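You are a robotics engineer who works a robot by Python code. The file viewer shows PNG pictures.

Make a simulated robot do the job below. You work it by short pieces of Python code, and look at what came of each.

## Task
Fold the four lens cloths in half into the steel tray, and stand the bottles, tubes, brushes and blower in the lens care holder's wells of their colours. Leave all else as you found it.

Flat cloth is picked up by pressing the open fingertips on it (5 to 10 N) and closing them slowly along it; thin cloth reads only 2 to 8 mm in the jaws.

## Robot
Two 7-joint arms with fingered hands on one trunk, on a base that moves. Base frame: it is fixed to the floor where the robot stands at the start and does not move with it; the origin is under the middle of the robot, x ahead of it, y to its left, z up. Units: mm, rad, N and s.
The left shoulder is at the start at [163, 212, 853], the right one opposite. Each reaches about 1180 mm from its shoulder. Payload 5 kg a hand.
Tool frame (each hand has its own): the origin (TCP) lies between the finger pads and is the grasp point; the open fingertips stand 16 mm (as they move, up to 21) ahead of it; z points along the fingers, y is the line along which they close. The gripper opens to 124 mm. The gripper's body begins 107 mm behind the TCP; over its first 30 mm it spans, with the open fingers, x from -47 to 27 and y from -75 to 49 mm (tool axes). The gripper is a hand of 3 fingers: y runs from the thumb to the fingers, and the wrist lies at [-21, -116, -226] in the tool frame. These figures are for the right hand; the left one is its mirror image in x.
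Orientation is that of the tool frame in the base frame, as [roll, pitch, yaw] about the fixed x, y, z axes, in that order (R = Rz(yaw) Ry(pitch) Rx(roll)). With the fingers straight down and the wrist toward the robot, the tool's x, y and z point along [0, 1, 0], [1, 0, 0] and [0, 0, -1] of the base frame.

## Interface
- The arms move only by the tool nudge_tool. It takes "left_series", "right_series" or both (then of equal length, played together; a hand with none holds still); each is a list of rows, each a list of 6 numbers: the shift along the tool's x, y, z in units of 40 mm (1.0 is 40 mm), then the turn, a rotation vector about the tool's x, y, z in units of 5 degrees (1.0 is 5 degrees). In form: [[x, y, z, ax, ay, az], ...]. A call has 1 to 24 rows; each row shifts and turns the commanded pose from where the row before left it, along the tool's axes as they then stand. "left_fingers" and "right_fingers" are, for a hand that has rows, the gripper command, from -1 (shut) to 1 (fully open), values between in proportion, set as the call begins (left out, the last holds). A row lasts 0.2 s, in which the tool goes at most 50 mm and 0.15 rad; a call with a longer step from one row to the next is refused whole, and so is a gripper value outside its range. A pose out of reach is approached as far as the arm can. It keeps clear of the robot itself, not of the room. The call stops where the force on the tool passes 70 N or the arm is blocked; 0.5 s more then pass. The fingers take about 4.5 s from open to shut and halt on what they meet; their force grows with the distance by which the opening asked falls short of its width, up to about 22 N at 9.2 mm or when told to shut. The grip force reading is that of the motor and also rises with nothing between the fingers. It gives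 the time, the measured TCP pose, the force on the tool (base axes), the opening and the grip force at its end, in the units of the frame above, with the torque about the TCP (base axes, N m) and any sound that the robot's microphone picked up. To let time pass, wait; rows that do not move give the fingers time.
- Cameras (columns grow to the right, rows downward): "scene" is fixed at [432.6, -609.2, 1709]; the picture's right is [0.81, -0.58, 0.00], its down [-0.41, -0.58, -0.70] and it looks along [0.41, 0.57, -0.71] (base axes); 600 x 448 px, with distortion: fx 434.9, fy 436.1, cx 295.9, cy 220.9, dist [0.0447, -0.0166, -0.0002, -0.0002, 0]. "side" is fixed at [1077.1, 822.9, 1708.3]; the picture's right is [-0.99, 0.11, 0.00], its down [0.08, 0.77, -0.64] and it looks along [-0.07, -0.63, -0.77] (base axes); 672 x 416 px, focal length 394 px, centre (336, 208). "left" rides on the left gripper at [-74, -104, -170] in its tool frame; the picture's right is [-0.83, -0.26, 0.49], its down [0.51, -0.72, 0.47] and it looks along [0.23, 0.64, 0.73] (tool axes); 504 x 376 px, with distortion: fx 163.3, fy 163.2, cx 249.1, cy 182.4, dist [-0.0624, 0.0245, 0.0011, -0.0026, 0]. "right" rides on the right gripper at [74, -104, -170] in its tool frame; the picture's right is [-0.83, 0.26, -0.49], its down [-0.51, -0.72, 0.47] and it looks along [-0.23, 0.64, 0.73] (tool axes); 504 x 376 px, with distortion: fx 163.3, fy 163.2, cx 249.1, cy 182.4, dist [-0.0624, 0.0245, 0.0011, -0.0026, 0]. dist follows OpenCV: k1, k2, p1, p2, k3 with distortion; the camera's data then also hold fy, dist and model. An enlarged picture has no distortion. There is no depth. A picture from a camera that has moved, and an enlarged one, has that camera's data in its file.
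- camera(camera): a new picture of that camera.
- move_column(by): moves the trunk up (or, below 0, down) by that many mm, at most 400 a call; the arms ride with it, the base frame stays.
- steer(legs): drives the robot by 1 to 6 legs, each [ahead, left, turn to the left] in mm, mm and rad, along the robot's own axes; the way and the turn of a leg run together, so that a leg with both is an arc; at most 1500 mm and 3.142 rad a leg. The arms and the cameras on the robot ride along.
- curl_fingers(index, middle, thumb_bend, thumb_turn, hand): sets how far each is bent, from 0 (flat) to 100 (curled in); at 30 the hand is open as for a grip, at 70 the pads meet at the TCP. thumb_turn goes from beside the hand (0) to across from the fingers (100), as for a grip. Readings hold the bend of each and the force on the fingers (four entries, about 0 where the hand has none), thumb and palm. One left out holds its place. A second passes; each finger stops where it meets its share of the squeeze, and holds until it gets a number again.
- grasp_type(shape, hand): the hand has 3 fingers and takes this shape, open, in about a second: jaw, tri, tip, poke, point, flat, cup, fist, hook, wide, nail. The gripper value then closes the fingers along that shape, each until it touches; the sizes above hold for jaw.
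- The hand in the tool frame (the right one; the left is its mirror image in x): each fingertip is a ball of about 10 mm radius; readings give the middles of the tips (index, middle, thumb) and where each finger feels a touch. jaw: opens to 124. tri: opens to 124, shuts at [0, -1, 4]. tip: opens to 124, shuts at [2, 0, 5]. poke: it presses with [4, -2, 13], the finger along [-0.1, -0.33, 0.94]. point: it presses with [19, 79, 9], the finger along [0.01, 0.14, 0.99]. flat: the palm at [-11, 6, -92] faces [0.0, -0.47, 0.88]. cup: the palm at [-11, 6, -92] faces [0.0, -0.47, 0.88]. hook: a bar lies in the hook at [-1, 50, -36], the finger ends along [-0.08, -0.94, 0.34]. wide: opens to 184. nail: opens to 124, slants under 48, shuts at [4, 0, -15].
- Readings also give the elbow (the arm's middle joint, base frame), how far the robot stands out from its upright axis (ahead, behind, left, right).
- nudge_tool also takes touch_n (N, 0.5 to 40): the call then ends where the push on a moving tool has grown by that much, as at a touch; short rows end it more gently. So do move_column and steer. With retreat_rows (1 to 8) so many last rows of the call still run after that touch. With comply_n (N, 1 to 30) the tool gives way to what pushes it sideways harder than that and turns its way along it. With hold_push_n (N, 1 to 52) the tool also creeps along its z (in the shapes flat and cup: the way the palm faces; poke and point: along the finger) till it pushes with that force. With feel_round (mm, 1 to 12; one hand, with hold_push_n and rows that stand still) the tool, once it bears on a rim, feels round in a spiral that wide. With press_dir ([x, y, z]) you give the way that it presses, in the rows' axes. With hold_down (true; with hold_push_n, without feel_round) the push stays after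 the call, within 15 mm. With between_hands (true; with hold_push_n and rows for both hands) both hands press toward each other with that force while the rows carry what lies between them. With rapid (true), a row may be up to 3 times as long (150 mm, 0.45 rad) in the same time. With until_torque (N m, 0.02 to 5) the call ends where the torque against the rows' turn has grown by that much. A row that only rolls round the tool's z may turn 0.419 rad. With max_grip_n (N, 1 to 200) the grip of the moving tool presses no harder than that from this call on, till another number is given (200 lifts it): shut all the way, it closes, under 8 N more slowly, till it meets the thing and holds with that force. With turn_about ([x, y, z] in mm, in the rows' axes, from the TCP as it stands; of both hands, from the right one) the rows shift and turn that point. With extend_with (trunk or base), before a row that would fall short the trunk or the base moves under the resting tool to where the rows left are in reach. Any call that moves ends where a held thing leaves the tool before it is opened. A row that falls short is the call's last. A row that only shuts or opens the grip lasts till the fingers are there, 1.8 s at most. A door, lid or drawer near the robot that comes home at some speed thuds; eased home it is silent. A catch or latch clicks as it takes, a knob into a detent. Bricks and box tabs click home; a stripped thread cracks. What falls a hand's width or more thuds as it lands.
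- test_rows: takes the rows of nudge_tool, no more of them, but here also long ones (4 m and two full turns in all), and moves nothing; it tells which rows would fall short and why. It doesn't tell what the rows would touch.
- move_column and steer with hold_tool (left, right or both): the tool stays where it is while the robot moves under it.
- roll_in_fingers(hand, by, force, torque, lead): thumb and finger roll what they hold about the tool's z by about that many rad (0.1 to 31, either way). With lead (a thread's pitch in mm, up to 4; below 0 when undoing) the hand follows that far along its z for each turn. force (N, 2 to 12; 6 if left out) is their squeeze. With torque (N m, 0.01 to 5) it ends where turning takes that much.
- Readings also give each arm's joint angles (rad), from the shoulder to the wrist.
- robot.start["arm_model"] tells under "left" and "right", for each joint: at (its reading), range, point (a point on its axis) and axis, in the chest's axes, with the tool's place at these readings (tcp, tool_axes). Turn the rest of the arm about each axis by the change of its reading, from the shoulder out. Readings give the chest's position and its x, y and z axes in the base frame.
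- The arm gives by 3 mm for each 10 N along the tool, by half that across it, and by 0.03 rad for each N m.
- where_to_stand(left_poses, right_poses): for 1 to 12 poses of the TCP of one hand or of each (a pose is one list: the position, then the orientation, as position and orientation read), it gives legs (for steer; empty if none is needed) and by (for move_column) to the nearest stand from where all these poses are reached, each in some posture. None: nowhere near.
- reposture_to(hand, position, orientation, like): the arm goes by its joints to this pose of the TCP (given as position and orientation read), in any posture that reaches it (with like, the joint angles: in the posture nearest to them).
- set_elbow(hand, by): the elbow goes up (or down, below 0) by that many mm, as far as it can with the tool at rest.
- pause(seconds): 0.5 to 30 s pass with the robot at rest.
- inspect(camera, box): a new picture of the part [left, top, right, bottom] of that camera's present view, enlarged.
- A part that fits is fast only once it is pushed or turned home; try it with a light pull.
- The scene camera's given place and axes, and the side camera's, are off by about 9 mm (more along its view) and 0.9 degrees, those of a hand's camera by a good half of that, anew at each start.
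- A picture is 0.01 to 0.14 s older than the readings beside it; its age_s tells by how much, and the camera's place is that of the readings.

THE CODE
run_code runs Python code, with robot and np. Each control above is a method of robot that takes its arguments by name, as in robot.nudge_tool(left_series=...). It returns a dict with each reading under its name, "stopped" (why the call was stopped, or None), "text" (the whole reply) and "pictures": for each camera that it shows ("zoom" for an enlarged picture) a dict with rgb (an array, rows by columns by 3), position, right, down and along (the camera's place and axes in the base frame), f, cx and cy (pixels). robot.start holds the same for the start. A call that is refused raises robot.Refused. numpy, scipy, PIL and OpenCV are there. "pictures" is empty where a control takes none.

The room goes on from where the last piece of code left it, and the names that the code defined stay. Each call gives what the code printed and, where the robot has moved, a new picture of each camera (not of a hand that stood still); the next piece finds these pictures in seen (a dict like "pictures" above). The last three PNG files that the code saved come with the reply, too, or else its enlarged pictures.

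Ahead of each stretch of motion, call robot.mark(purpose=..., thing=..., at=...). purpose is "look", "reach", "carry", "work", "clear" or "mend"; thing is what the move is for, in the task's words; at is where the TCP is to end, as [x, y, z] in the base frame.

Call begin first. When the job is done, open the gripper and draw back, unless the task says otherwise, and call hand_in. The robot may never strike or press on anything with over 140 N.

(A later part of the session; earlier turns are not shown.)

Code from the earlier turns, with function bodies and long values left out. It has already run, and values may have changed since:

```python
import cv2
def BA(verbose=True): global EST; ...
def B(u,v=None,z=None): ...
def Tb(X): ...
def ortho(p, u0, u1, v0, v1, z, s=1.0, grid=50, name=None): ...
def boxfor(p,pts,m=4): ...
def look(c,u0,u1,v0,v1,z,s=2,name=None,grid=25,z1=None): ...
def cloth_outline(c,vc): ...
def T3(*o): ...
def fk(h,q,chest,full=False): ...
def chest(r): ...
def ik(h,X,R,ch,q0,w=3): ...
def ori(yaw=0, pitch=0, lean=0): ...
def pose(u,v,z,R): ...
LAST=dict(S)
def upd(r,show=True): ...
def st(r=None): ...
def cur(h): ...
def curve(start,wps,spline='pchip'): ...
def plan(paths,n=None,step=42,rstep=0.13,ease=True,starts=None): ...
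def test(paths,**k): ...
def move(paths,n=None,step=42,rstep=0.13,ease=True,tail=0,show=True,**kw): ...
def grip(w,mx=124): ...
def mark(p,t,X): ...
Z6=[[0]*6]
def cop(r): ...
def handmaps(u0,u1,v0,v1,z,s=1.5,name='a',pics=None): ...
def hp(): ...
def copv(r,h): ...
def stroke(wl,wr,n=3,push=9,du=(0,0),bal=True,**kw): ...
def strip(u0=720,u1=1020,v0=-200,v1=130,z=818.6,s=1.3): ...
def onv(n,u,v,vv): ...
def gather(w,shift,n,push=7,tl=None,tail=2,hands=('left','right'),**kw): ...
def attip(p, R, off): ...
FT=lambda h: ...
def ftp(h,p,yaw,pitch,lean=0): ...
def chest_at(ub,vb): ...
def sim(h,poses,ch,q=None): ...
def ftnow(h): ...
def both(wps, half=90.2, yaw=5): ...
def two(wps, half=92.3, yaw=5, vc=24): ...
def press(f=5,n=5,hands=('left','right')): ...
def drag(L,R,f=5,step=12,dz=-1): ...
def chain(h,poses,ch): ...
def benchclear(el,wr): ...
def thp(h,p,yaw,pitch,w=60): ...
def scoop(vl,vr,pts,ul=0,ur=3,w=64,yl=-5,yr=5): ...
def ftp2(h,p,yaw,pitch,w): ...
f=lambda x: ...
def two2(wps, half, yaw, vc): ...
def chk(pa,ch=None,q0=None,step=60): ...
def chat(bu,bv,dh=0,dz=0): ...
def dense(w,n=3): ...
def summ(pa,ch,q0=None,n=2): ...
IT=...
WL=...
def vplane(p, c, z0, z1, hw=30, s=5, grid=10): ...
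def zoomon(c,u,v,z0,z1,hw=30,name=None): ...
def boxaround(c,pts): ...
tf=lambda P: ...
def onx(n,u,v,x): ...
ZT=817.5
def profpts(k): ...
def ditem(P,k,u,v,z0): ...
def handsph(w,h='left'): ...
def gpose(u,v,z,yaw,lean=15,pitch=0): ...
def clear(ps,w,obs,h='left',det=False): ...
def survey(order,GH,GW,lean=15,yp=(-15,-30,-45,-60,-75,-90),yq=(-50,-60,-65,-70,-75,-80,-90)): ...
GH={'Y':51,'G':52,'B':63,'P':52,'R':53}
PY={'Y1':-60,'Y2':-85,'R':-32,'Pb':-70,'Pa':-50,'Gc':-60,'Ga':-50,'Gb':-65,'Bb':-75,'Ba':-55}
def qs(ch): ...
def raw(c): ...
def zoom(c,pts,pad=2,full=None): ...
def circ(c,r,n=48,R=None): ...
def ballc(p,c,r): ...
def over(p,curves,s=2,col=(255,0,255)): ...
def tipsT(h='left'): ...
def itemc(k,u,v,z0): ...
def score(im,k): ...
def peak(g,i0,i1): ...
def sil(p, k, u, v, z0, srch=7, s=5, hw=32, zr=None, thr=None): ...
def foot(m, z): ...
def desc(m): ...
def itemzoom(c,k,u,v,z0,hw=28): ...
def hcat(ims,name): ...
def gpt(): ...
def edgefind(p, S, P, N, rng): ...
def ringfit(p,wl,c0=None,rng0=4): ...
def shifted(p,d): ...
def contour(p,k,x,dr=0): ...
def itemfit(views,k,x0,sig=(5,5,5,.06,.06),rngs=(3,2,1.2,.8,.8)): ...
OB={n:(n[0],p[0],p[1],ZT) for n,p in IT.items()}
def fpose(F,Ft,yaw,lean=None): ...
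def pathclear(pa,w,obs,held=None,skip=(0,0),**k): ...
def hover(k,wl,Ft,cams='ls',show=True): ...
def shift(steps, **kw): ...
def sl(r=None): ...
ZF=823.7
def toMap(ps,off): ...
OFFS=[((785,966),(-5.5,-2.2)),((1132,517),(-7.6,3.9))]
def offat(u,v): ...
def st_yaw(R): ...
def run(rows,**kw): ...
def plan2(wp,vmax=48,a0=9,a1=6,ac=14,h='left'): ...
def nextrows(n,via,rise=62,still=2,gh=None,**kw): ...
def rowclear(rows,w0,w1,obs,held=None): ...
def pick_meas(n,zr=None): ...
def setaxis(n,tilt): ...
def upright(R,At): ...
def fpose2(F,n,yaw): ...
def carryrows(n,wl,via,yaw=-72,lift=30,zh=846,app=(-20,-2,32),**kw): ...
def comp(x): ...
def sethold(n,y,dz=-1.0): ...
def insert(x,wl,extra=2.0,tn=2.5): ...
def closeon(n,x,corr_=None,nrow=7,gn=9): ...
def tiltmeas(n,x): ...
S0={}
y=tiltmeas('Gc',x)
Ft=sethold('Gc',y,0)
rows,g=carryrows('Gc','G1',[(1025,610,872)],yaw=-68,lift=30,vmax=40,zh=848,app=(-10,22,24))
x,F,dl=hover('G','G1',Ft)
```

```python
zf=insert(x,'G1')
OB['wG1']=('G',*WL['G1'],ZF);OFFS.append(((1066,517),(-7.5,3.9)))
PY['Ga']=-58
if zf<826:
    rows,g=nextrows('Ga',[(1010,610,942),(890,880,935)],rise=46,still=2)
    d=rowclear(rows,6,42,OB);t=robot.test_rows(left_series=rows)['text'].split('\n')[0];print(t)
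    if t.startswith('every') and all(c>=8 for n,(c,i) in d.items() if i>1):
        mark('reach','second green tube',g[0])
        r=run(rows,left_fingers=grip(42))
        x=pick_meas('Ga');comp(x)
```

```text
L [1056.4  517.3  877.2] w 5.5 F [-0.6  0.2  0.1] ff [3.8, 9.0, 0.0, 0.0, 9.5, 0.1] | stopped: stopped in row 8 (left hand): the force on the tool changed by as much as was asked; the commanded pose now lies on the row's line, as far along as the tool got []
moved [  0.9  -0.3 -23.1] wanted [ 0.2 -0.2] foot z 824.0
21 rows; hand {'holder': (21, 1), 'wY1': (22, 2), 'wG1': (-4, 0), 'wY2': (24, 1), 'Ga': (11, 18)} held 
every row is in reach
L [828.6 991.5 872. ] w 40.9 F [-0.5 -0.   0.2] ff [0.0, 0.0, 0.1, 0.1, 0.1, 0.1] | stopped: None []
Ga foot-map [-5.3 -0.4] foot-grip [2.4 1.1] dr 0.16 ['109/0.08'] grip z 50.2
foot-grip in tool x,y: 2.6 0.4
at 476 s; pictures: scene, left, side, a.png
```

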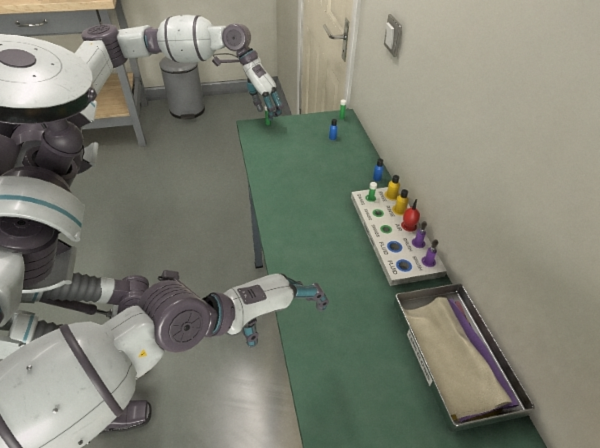

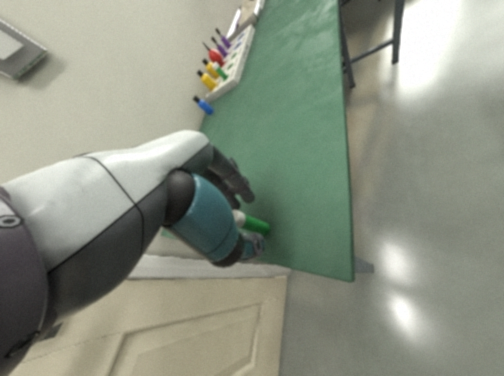

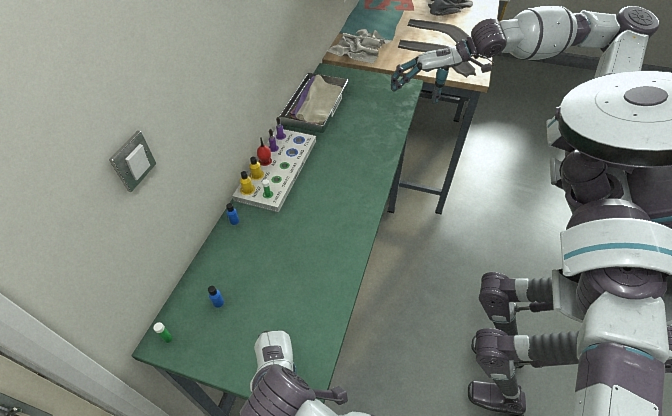

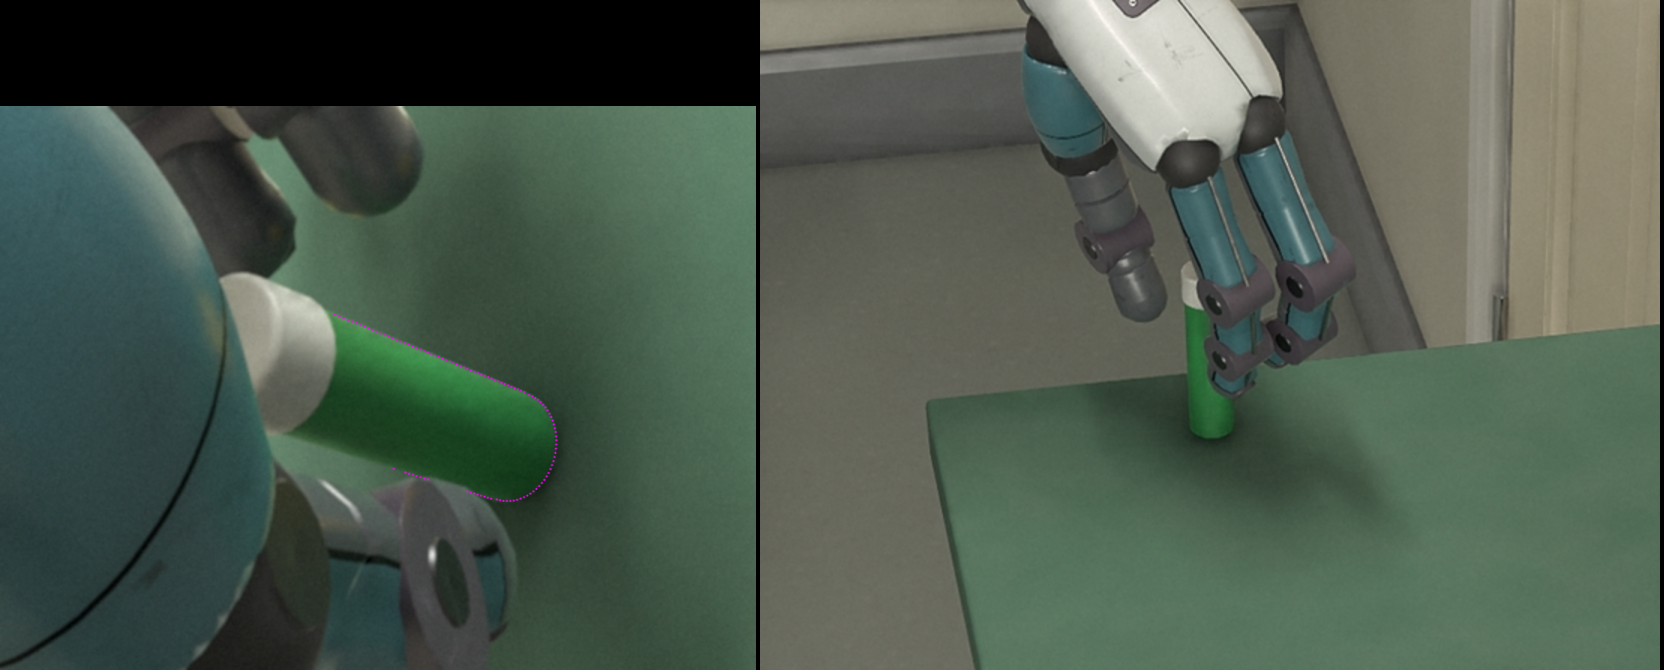

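```python
OFFS.append(((838,996),(-5.3,-.4)))
for n in('Gb','Ba','Bb'):
    y,ims,info=itemfit([itemzoom('s',n[0],*IT[n][:2],ZT)],n[0],[*IT[n][:2],ZT,0,0],sig=(8,8,.01,.01,.01),rngs=(3,2,1.2,.8));S0[n]=y[:2];print(n,np.round(y[:2]-IT[n][:2],1),info)
closeon('Ga',x);OB.pop('Ga')
y=tiltmeas('Ga',x)
Ft=sethold('Ga',y,0)
PO_=np.array([-7.2,4.4]);ZO=.3
rows,g=carryrows('Ga','G2',[(880,830,885),(985,510,890)],yaw=-68,lift=30,vmax=48,zh=848,app=(-18,-2,26))
d=rowclear(rows,8,8,OB,('G',Ft))
if np.degrees(np.hypot(*y[3:5]))<6 and LAST['left_width']>4 and all(c>=8 for c,i in d.values()):
    mark('carry','second green tube',g[0]-[0,0,24])
    r=run(rows)
    TOFF=PO_;x,F,dl=hover('G','G2',Ft)
```

```text
Gb [0.2 3. ] ['145/0.07']
Ba [-0.3  1.6] ['121/0.04']
Bb [-0.2  0.5] ['121/0.06']
L [830.8 992.1 871.9] w 6.1 F [-0.7  0.1  0.5] ff [2.8, 5.0, 0.1, 0.1, 5.4, 0.0] | stopped: None []
[[-0.5, 3.5, 6.0], [12.9, 7.2, 5.0], [2.9, -8.3, 3.5]] [[-7.4, 4.2, 4.7], [15.9, 13.9, 5.4], [-1.6, -15.3, 2.8]]
foot [ 3.2  2.4 -0.2] tilt [-0.1 -1.6] ['74/0.05', '102/0.08']
Ft [-0.1 -2.9 55.1]
20 rows; hand {} held (44, 'wY2', 19)
L [1053.6  453.8  900.4] w 3.6 F [-0.4  0.  -0.3] ff [1.6, 8.0, 0.0, 0.1, 7.9, 0.1] | stopped: None []
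l ring [-6.9  4.8] r 15.99 n 68 sd 0.05
s ring [-0.1  0.5] r 16.04 n 73 sd 0.11
foot-well [-0.   0.8] z 846.6 tilt deg [ 0.5 -0.1] dr [ 0.1 -0.2] ['62/0.06', '83/0.09'] | predicted [0.4 0.6] 845.6
at 483 s; pictures: scene, left, side, b.png, a.png
```

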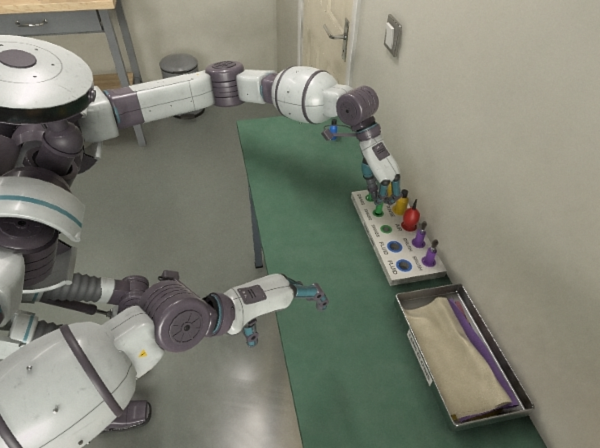

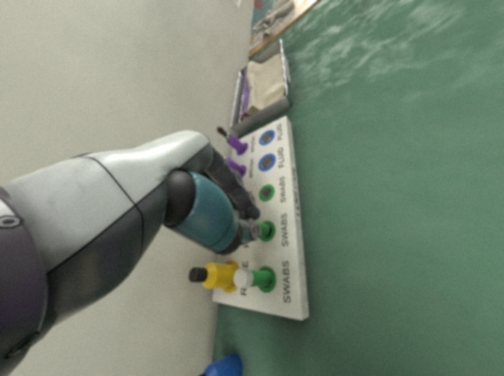

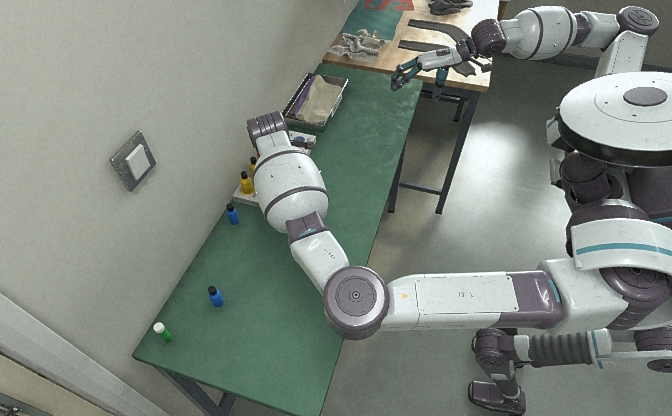

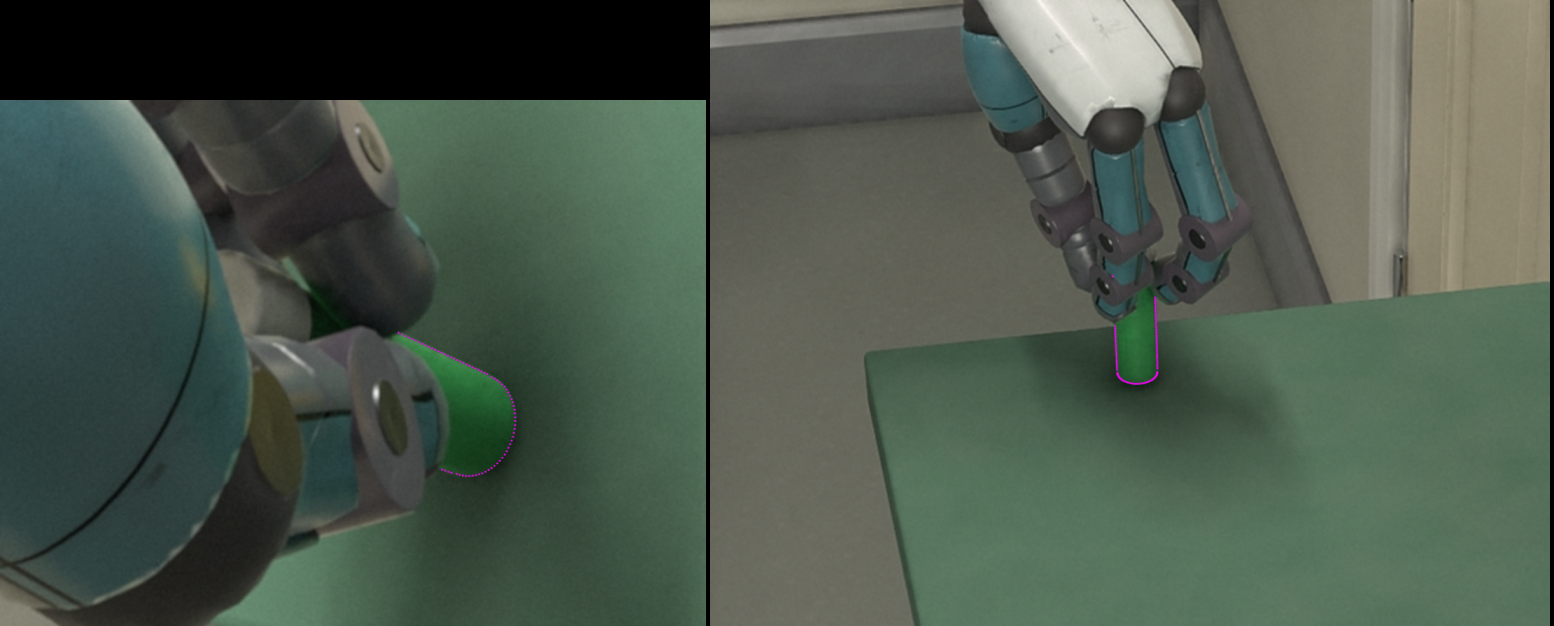

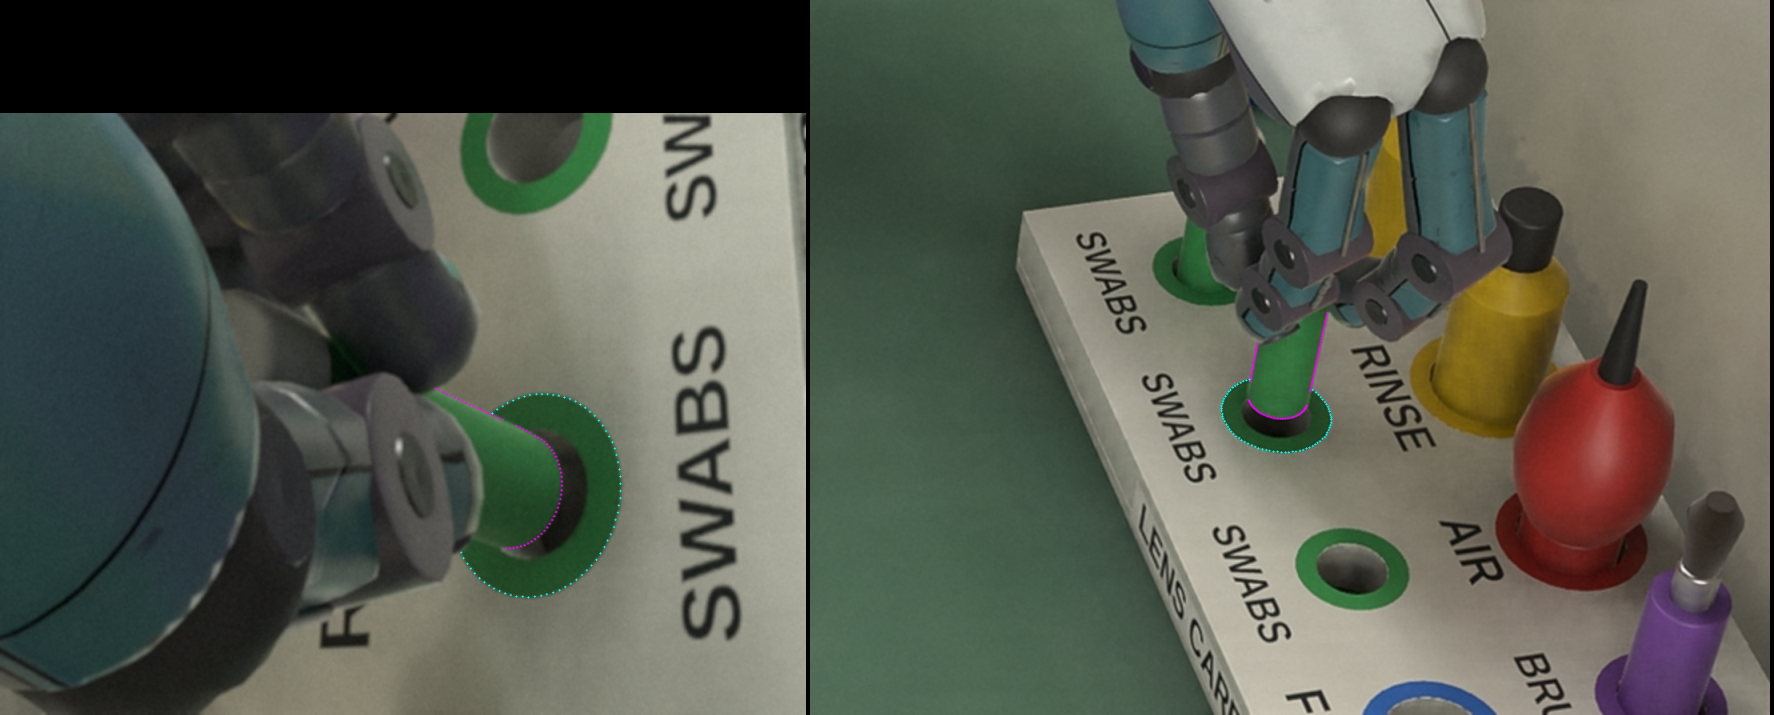

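```python
zf=insert(x,'G2')
OB['wG2']=('G',*WL['G2'],ZF);OFFS.append(((1066,452),(-6.9,4.8)))
PY['Gb']=-75;GP=np.array([1.2,-1.6,4.7])
if zf<826:
    rows,g=nextrows('Gb',[(1062,560,945),(1085,860,945)],rise=48,still=3)
    d=rowclear(rows,4,42,OB);t=robot.test_rows(left_series=rows)['text'].split('\n')[0];print(t)
    if t.startswith('every') and all(c>=8 for n,(c,i) in d.items() if i>1):
        mark('reach','third green tube',g[0])
        r=run(rows,left_fingers=grip(42))
        x=pick_meas('Gb');comp(x)
```

```text
L [1053.1  452.3  876.7] w 5.9 F [-0.4  0.5  1.6] ff [1.0, 7.3, 0.1, 0.0, 6.8, 0.1] | stopped: None []
moved [ -0.5  -1.5 -23.7] wanted [ 0.  -0.8] foot z 822.9
22 rows; hand {'holder': (20, 0), 'wR': (20, 3), 'wG1': (19, 2), 'wG2': (-3, 0), 'Gb': (10, 19), 'wall': (24, 18)} held 
every row is in reach
L [1105.   981.5  872.5] w 41.6 F [-0.6  0.1 -0.1] ff [0.1, 0.0, 0.0, 0.2, 0.1, 0.0] | stopped: None []
Gb foot-map [-5.6  1.8] foot-grip [0.4 0.2] dr 0.15 ['135/0.07'] grip z 50.5
foot-grip in tool x,y: 0.5 -0.1
at 491 s; pictures: scene, left, side, a.png
```

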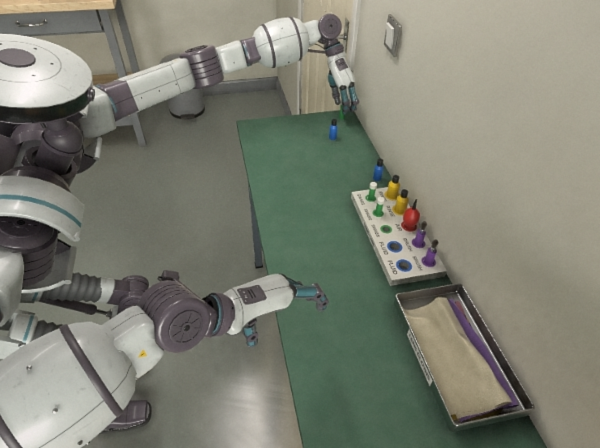

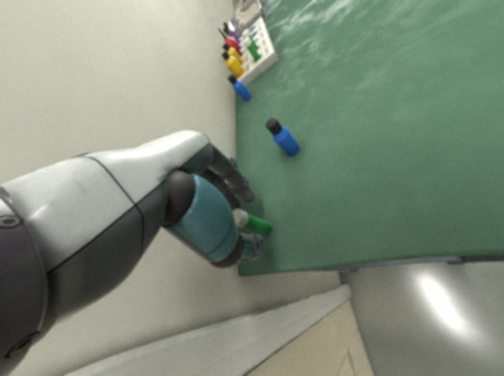

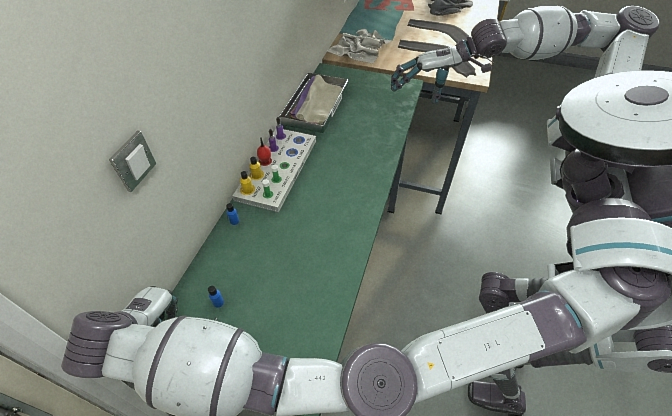

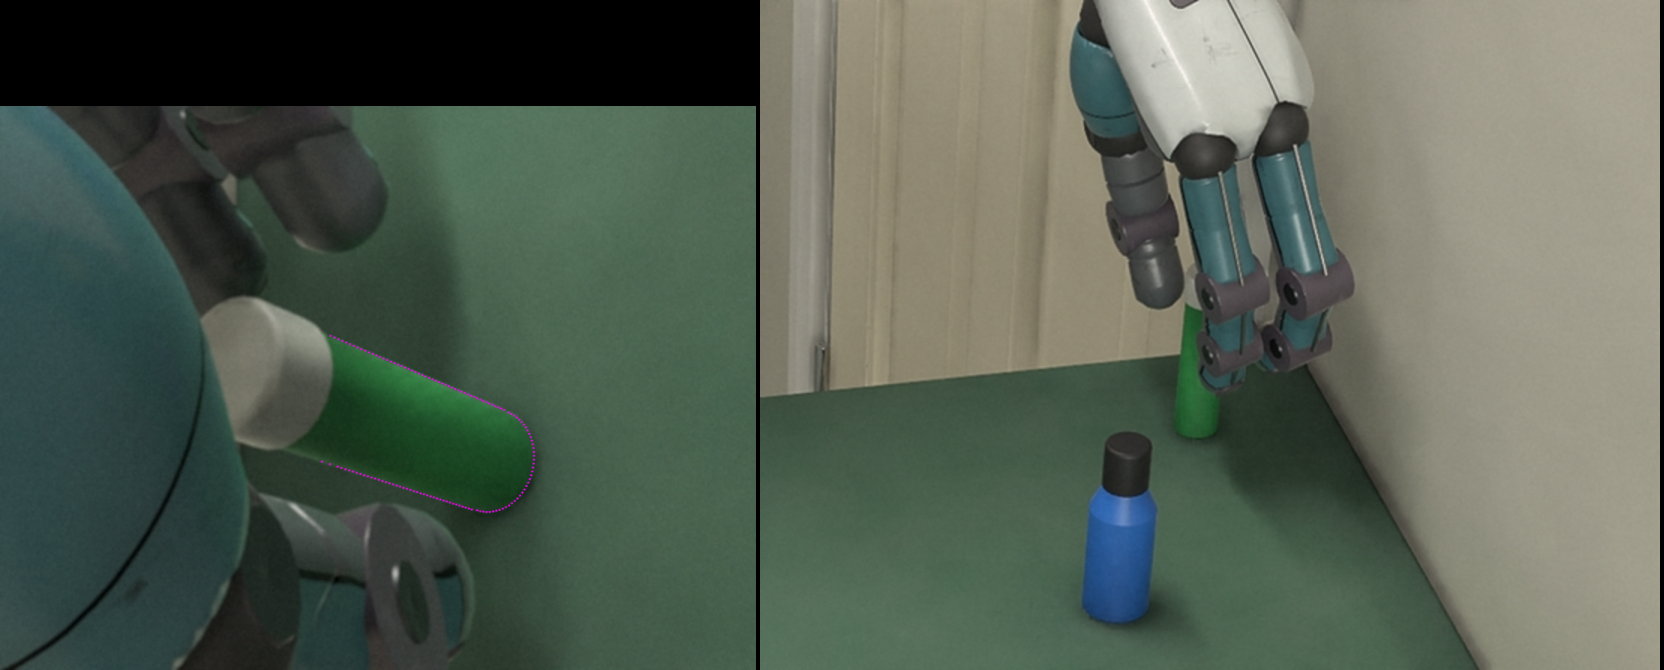

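```python
OFFS.append(((1112,982),(-5.6,1.8)))
closeon('Gb',x);OB.pop('Gb')
y=tiltmeas('Gb',x)
Ft=sethold('Gb',y,0)
PO_=np.array([-6.6,5.2]);ZO=.5
rows,g=carryrows('Gb','G3',[(1100,925,895),(1060,760,920),(1015,450,915)],yaw=-69,lift=30,vmax=48,zh=848,app=(-14,-2,28))
d=rowclear(rows,8,8,OB,('G',Ft))
```

```text
L [1105.2  981.5  872.4] w 7.6 F [-0.6  0.2 -0.3] ff [4.8, 4.1, 0.0, 0.0, 7.0, 0.0] | stopped: None []
[[-1.1, 5.9, 5.8], [11.1, 6.7, 4.9], [2.0, -8.4, 4.2]] [[-7.8, 10.4, 5.2], [16.0, 13.0, 4.8], [-0.3, -15.9, 2.9]]
foot [2.8 1.4 0.6] tilt [-0.8 -2.5] ['79/0.07', '105/0.11']
Ft [-2.7 -2.4 54.5]
21 rows; hand {'wR': (19, 20)} held (30, 'wG2', 15)
at 494 s; pictures: scene, left, side, b.png
```

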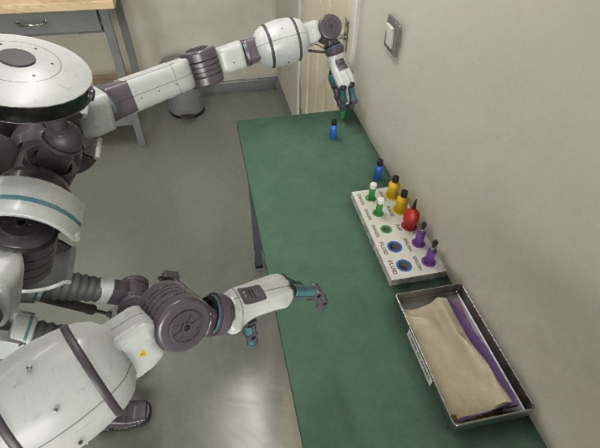

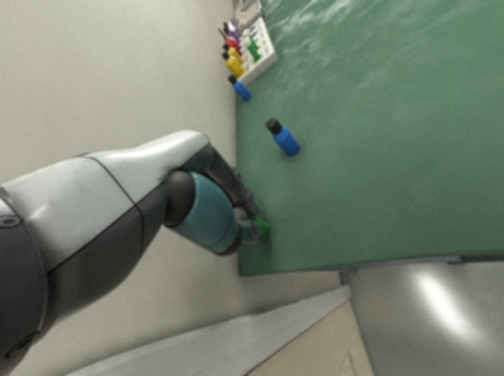

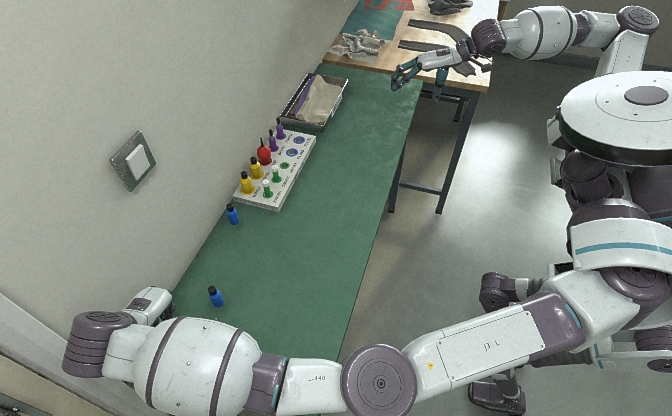

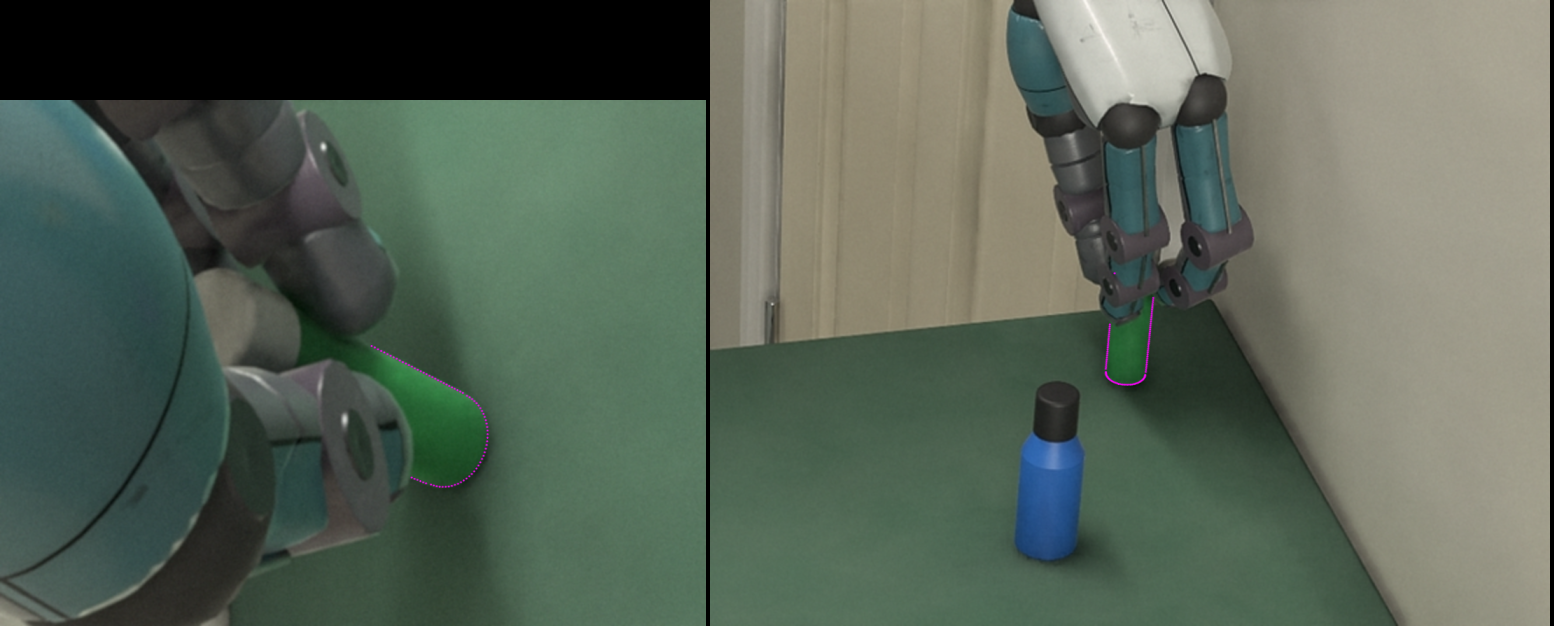

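```python
print(robot.test_rows(left_series=rows)['text'].split('\n')[0])
print({k:round(v) for k,v in clear(toMap((g[0]-[0,0,24],g[1]),PO_),28,OB,det=True).items() if v<30})
mark('carry','third green tube',g[0]-[0,0,24])
r=run(rows)
TOFF=PO_;x,F,dl=hover('G','G3',Ft)
```

```text
every row is in reach
{'holder': 22, 'wR': 17, 'wP1': 26, 'wG2': 15}
L [1054.3  391.7  901.2] w 7.2 F [-0.8 -0.2 -0.4] ff [4.1, 5.1, 0.1, 0.1, 7.5, 0.0] | stopped: None []
l ring [-6.5  5.3] r 15.98 n 66 sd 0.05
s ring [0.1 0.2] r 16.03 n 72 sd 0.07
foot-well [-1.7  0.8] z 847.2 tilt deg [0.  0.2] dr [ 0.  -0.1] ['70/0.07', '76/0.10'] | predicted [-1.6  0.2] 846.7
at 499 s; pictures: scene, left, side, a.png
```

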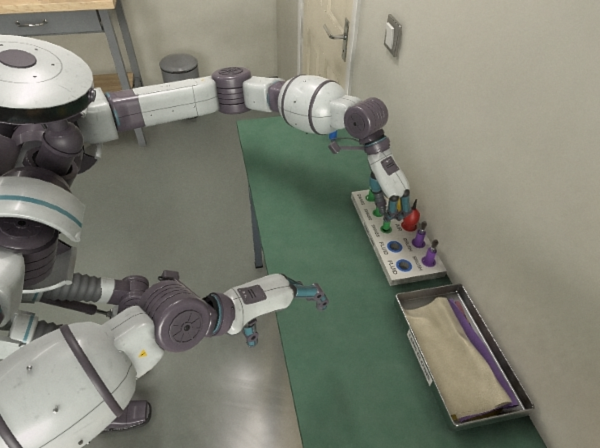

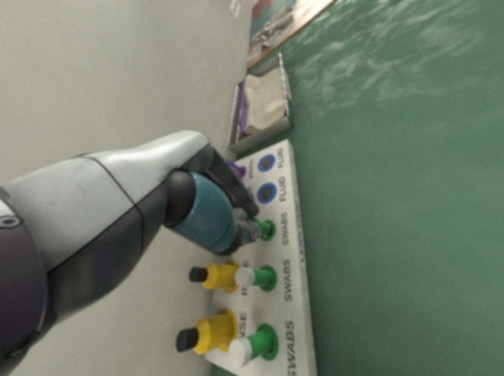

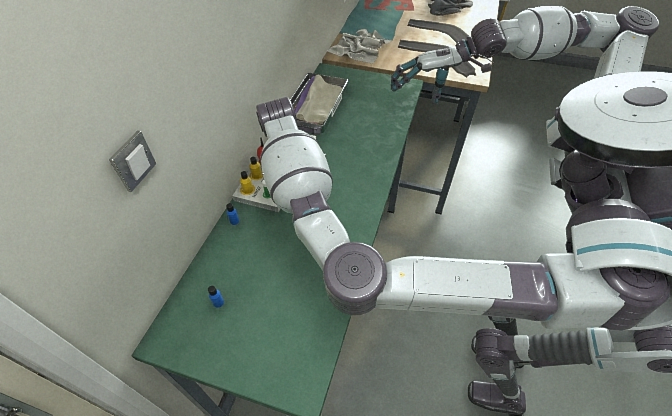

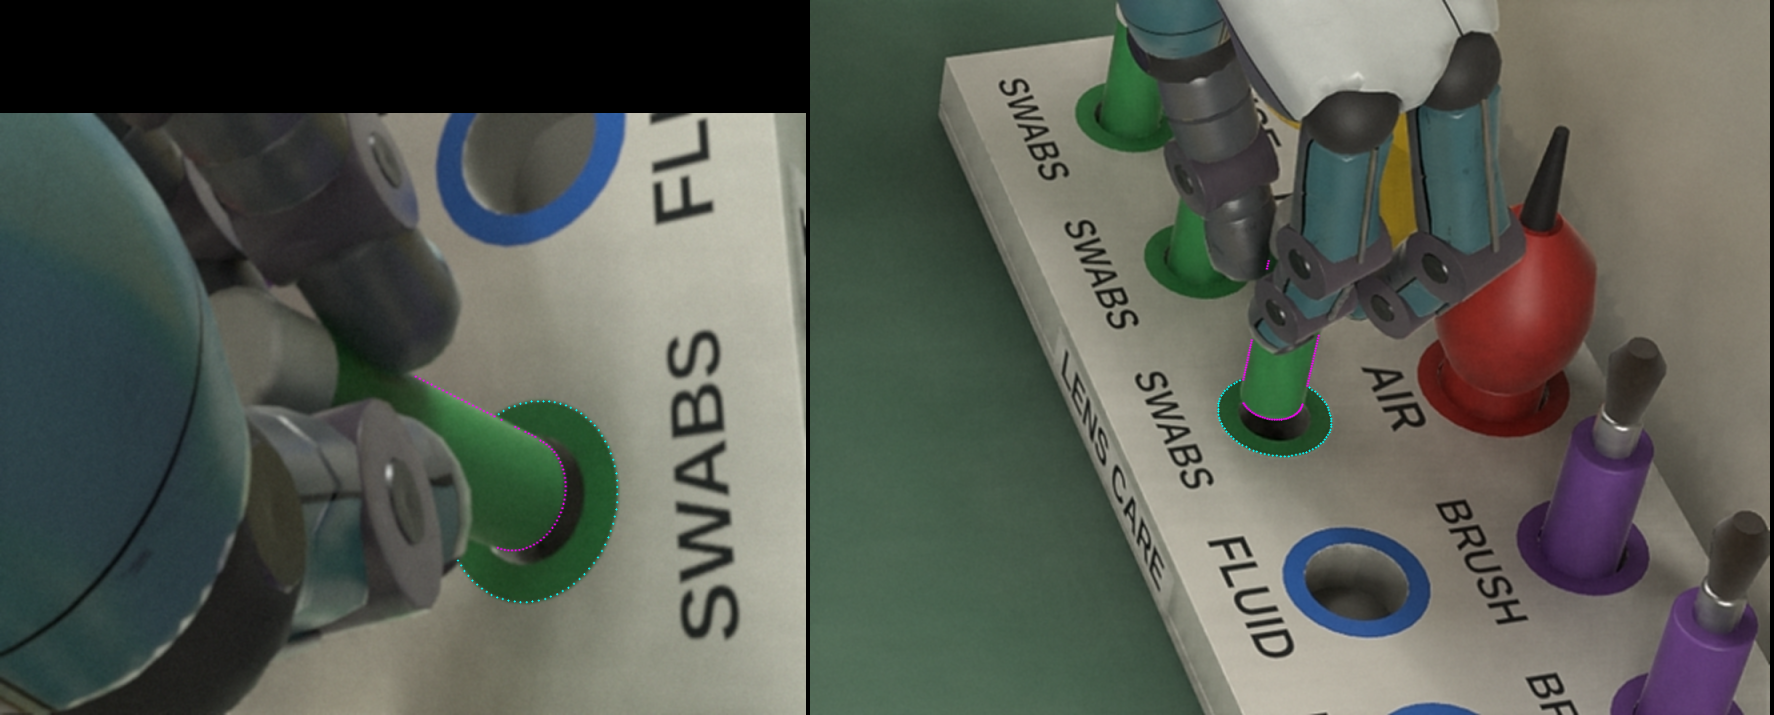

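```python
zf=insert(x,'G3')
OB['wG3']=('G',*WL['G3'],ZF);OFFS.append(((1066,388),(-6.5,5.3)))
PY['Bb']=-80;GP=np.array([3.0,-1.0,4.7]);LEAN=14;GH['B']=39
if zf<826:
    rows,g=nextrows('Bb',[(1062,470,955),(1095,580,950)],rise=50,still=2)
    d=rowclear(rows,7,48,OB);t=robot.test_rows(left_series=rows)['text'].split('\n')[0];print(t)
    if t.startswith('every') and all(c>=8 for n,(c,i) in d.items() if i>1):
        mark('reach','blue bottle',g[0])
        r=run(rows,left_fingers=grip(48))
        x=pick_meas('Bb');comp(x)
```

```text
L [1056.1  391.1  876.9] w 8.4 F [-0.9  0.1  1.5] ff [4.2, 4.7, 0.0, 0.0, 7.6, 0.0] | stopped: None []
moved [  1.9  -0.7 -24.3] wanted [ 1.7 -0.8] foot z 822.9
16 rows; hand {'holder': (21, 1), 'wR': (16, 0), 'wG2': (15, 1), 'wG3': (-1, 0), 'wall': (18, 15), 'Bb': (10, 14), 'wY1': (20, 15)} held 
every row is in reach
L [1115.   625.5  858.1] w 47.3 F [-0.9 -0.3  0.1] ff [0.0, 0.0, 0.1, 0.1, 0.0, 0.0] | stopped: None []
Bb foot-map [-7.1  3.4] foot-grip [0.  0.5] dr 0.19 ['121/0.05'] grip z 36.8
foot-grip in tool x,y: 0.1 -0.5
at 506 s; pictures: scene, left, side, a.png
```

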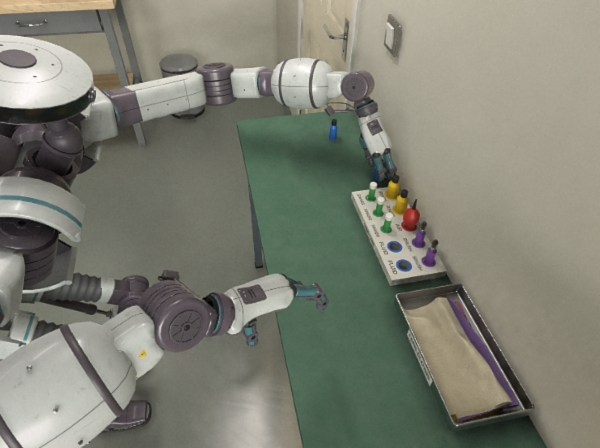

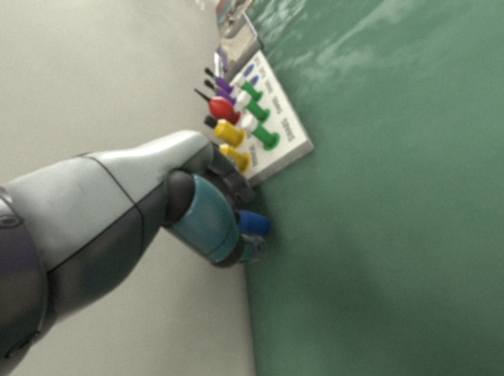

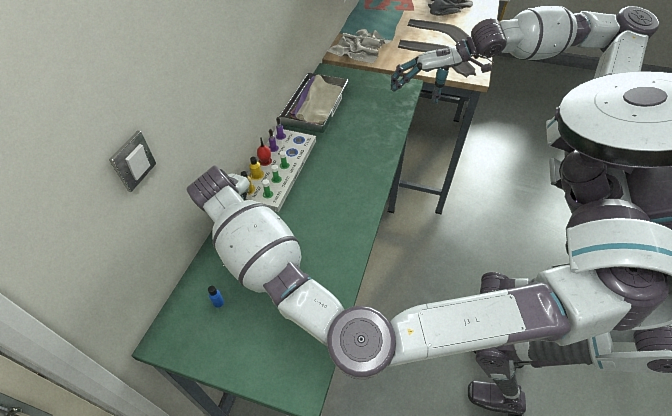

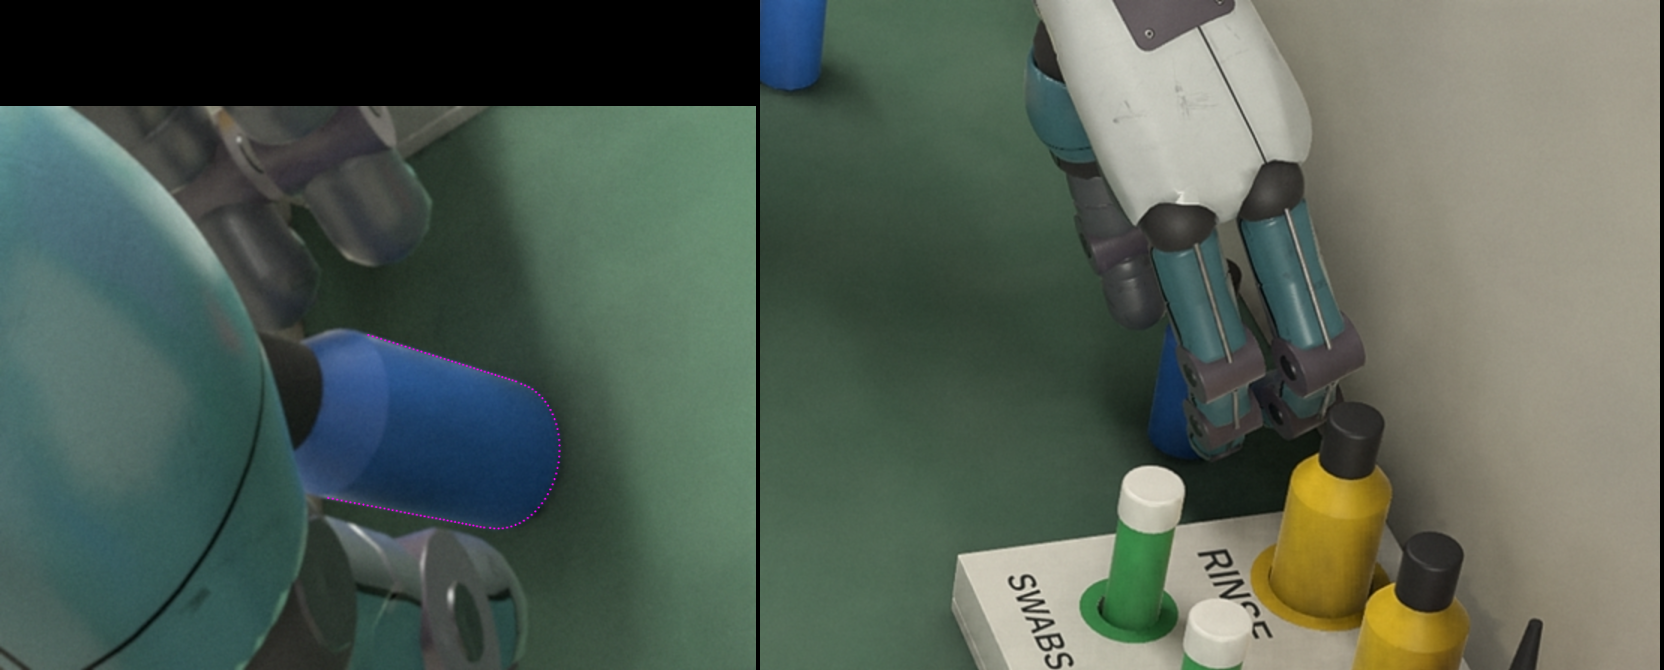

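```python
OFFS.append(((1126,624),(-7.1,3.4)))
r=shift([[0,.4,1.5]]+[[0,0,0]]*6,left_fingers=-1,max_grip_n=10);sl(r);print(LAST.get('left_touch'),LAST['left_fingertips']);OB.pop('Bb')
y=tiltmeas('Bb',x)
Ft=sethold('Bb',y,0)
PO_=np.array([-6.2,5.8]);ZO=.5
rows,g=carryrows('Bb','B1',[(1075,615,895),(1010,520,912),(1008,370,895)],yaw=-68,lift=34,vmax=44,zh=848,app=(-16,0,24))
d=rowclear(rows,15,15,OB,('B',Ft))
print({k:round(v) for k,v in clear(toMap((g[0]-[0,0,24],g[1]),PO_),34,OB,det=True).items() if v<30})
```

```text
L [1114.9  626.2  859.9] w 16.3 F [-0.7 -0.4  0. ] ff [1.1, 1.3, 0.0, 0.0, 2.2, 0.0] | stopped: None []
[[-5.0, 10.8, 5.8], [11.0, 11.6, 3.4], [2.5, -11.9, 5.0]] [[-9.2, 15.9, 5.5], [16.2, 18.3, 5.2], [-0.4, -20.7, 3.6]]
foot [0.1 0.9 0.2] tilt [0.4 0.3] ['74/0.09', '86/0.11']
Ft [-5.9 -1.7 42. ]
16 rows; hand {'wall': (22, 0)} held (26, 'wG3', 10)
{'holder': 8, 'wP1': 28, 'wP2': 25, 'wG3': 18}
at 508 s; pictures: scene, left, side, b.png
```

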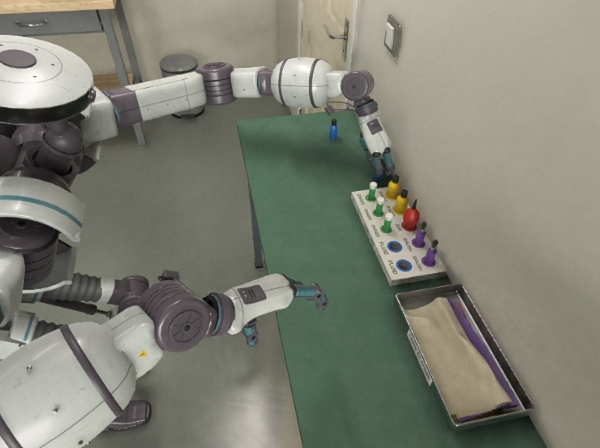

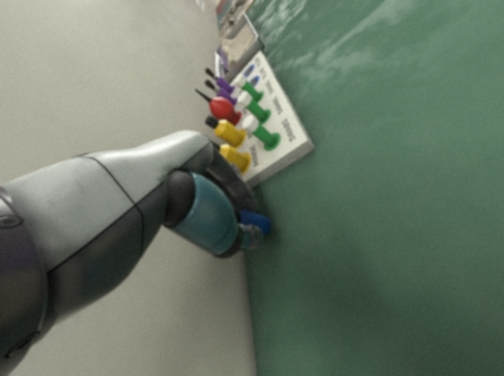

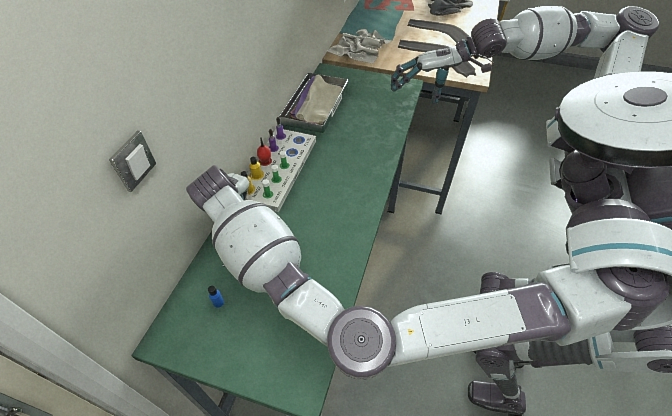

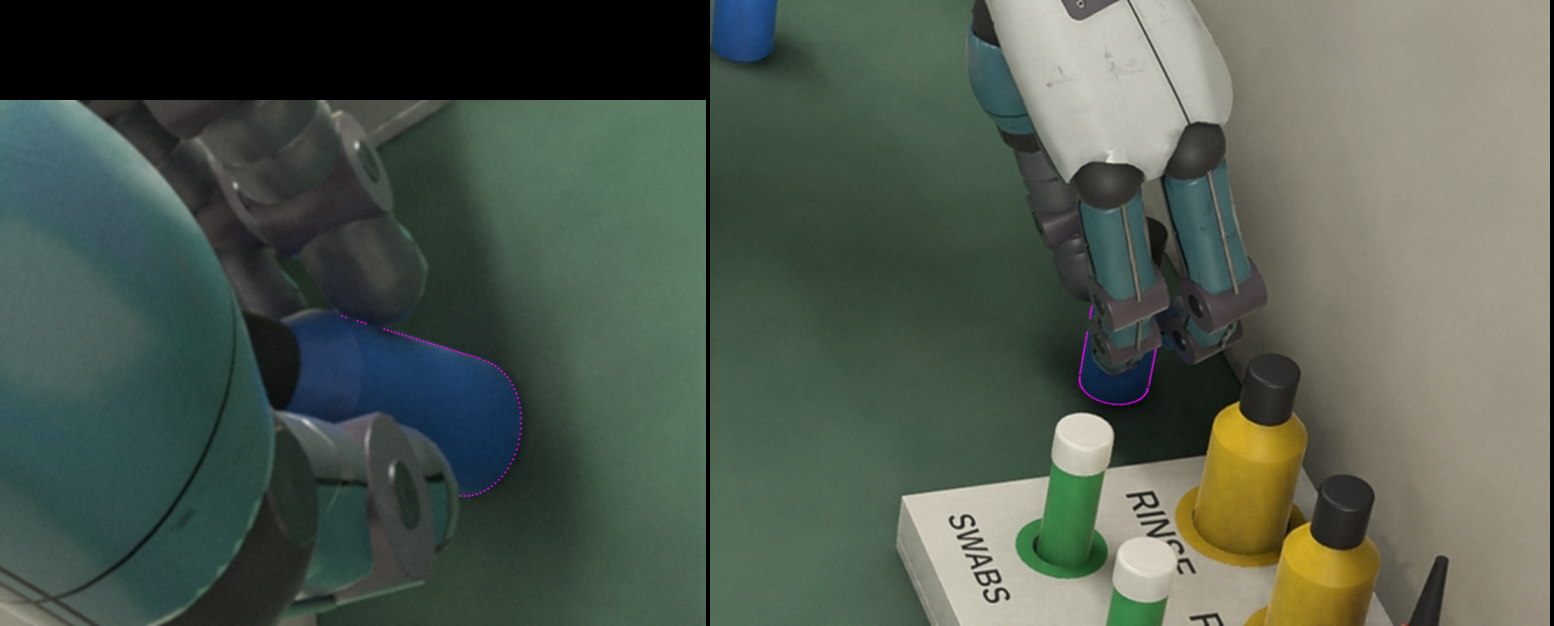

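```python
mark('carry','blue bottle',g[0]-[0,0,24])
r=run(Z6*2+rows)
TOFF=PO_;x,F,dl=hover('B','B1',Ft)
```

```text
L [1055.4  325.4  888.9] w 16.5 F [-0.9 -0.3 -0.2] ff [3.6, 3.7, 0.0, 0.0, 6.2, 0.0] | stopped: None []
l ring [-6.9  6.3] r 20.06 n 60 sd 0.05
s ring [-0.   0.5] r 20.11 n 66 sd 0.10
foot-well [0.2 0.3] z 847.5 tilt deg [-0.1 -1.7] dr [ 0.1 -0. ] ['54/0.06', '65/0.07'] | predicted [ 0.  -0.4] 846.7
at 512 s; pictures: scene, left, side, a.png
```

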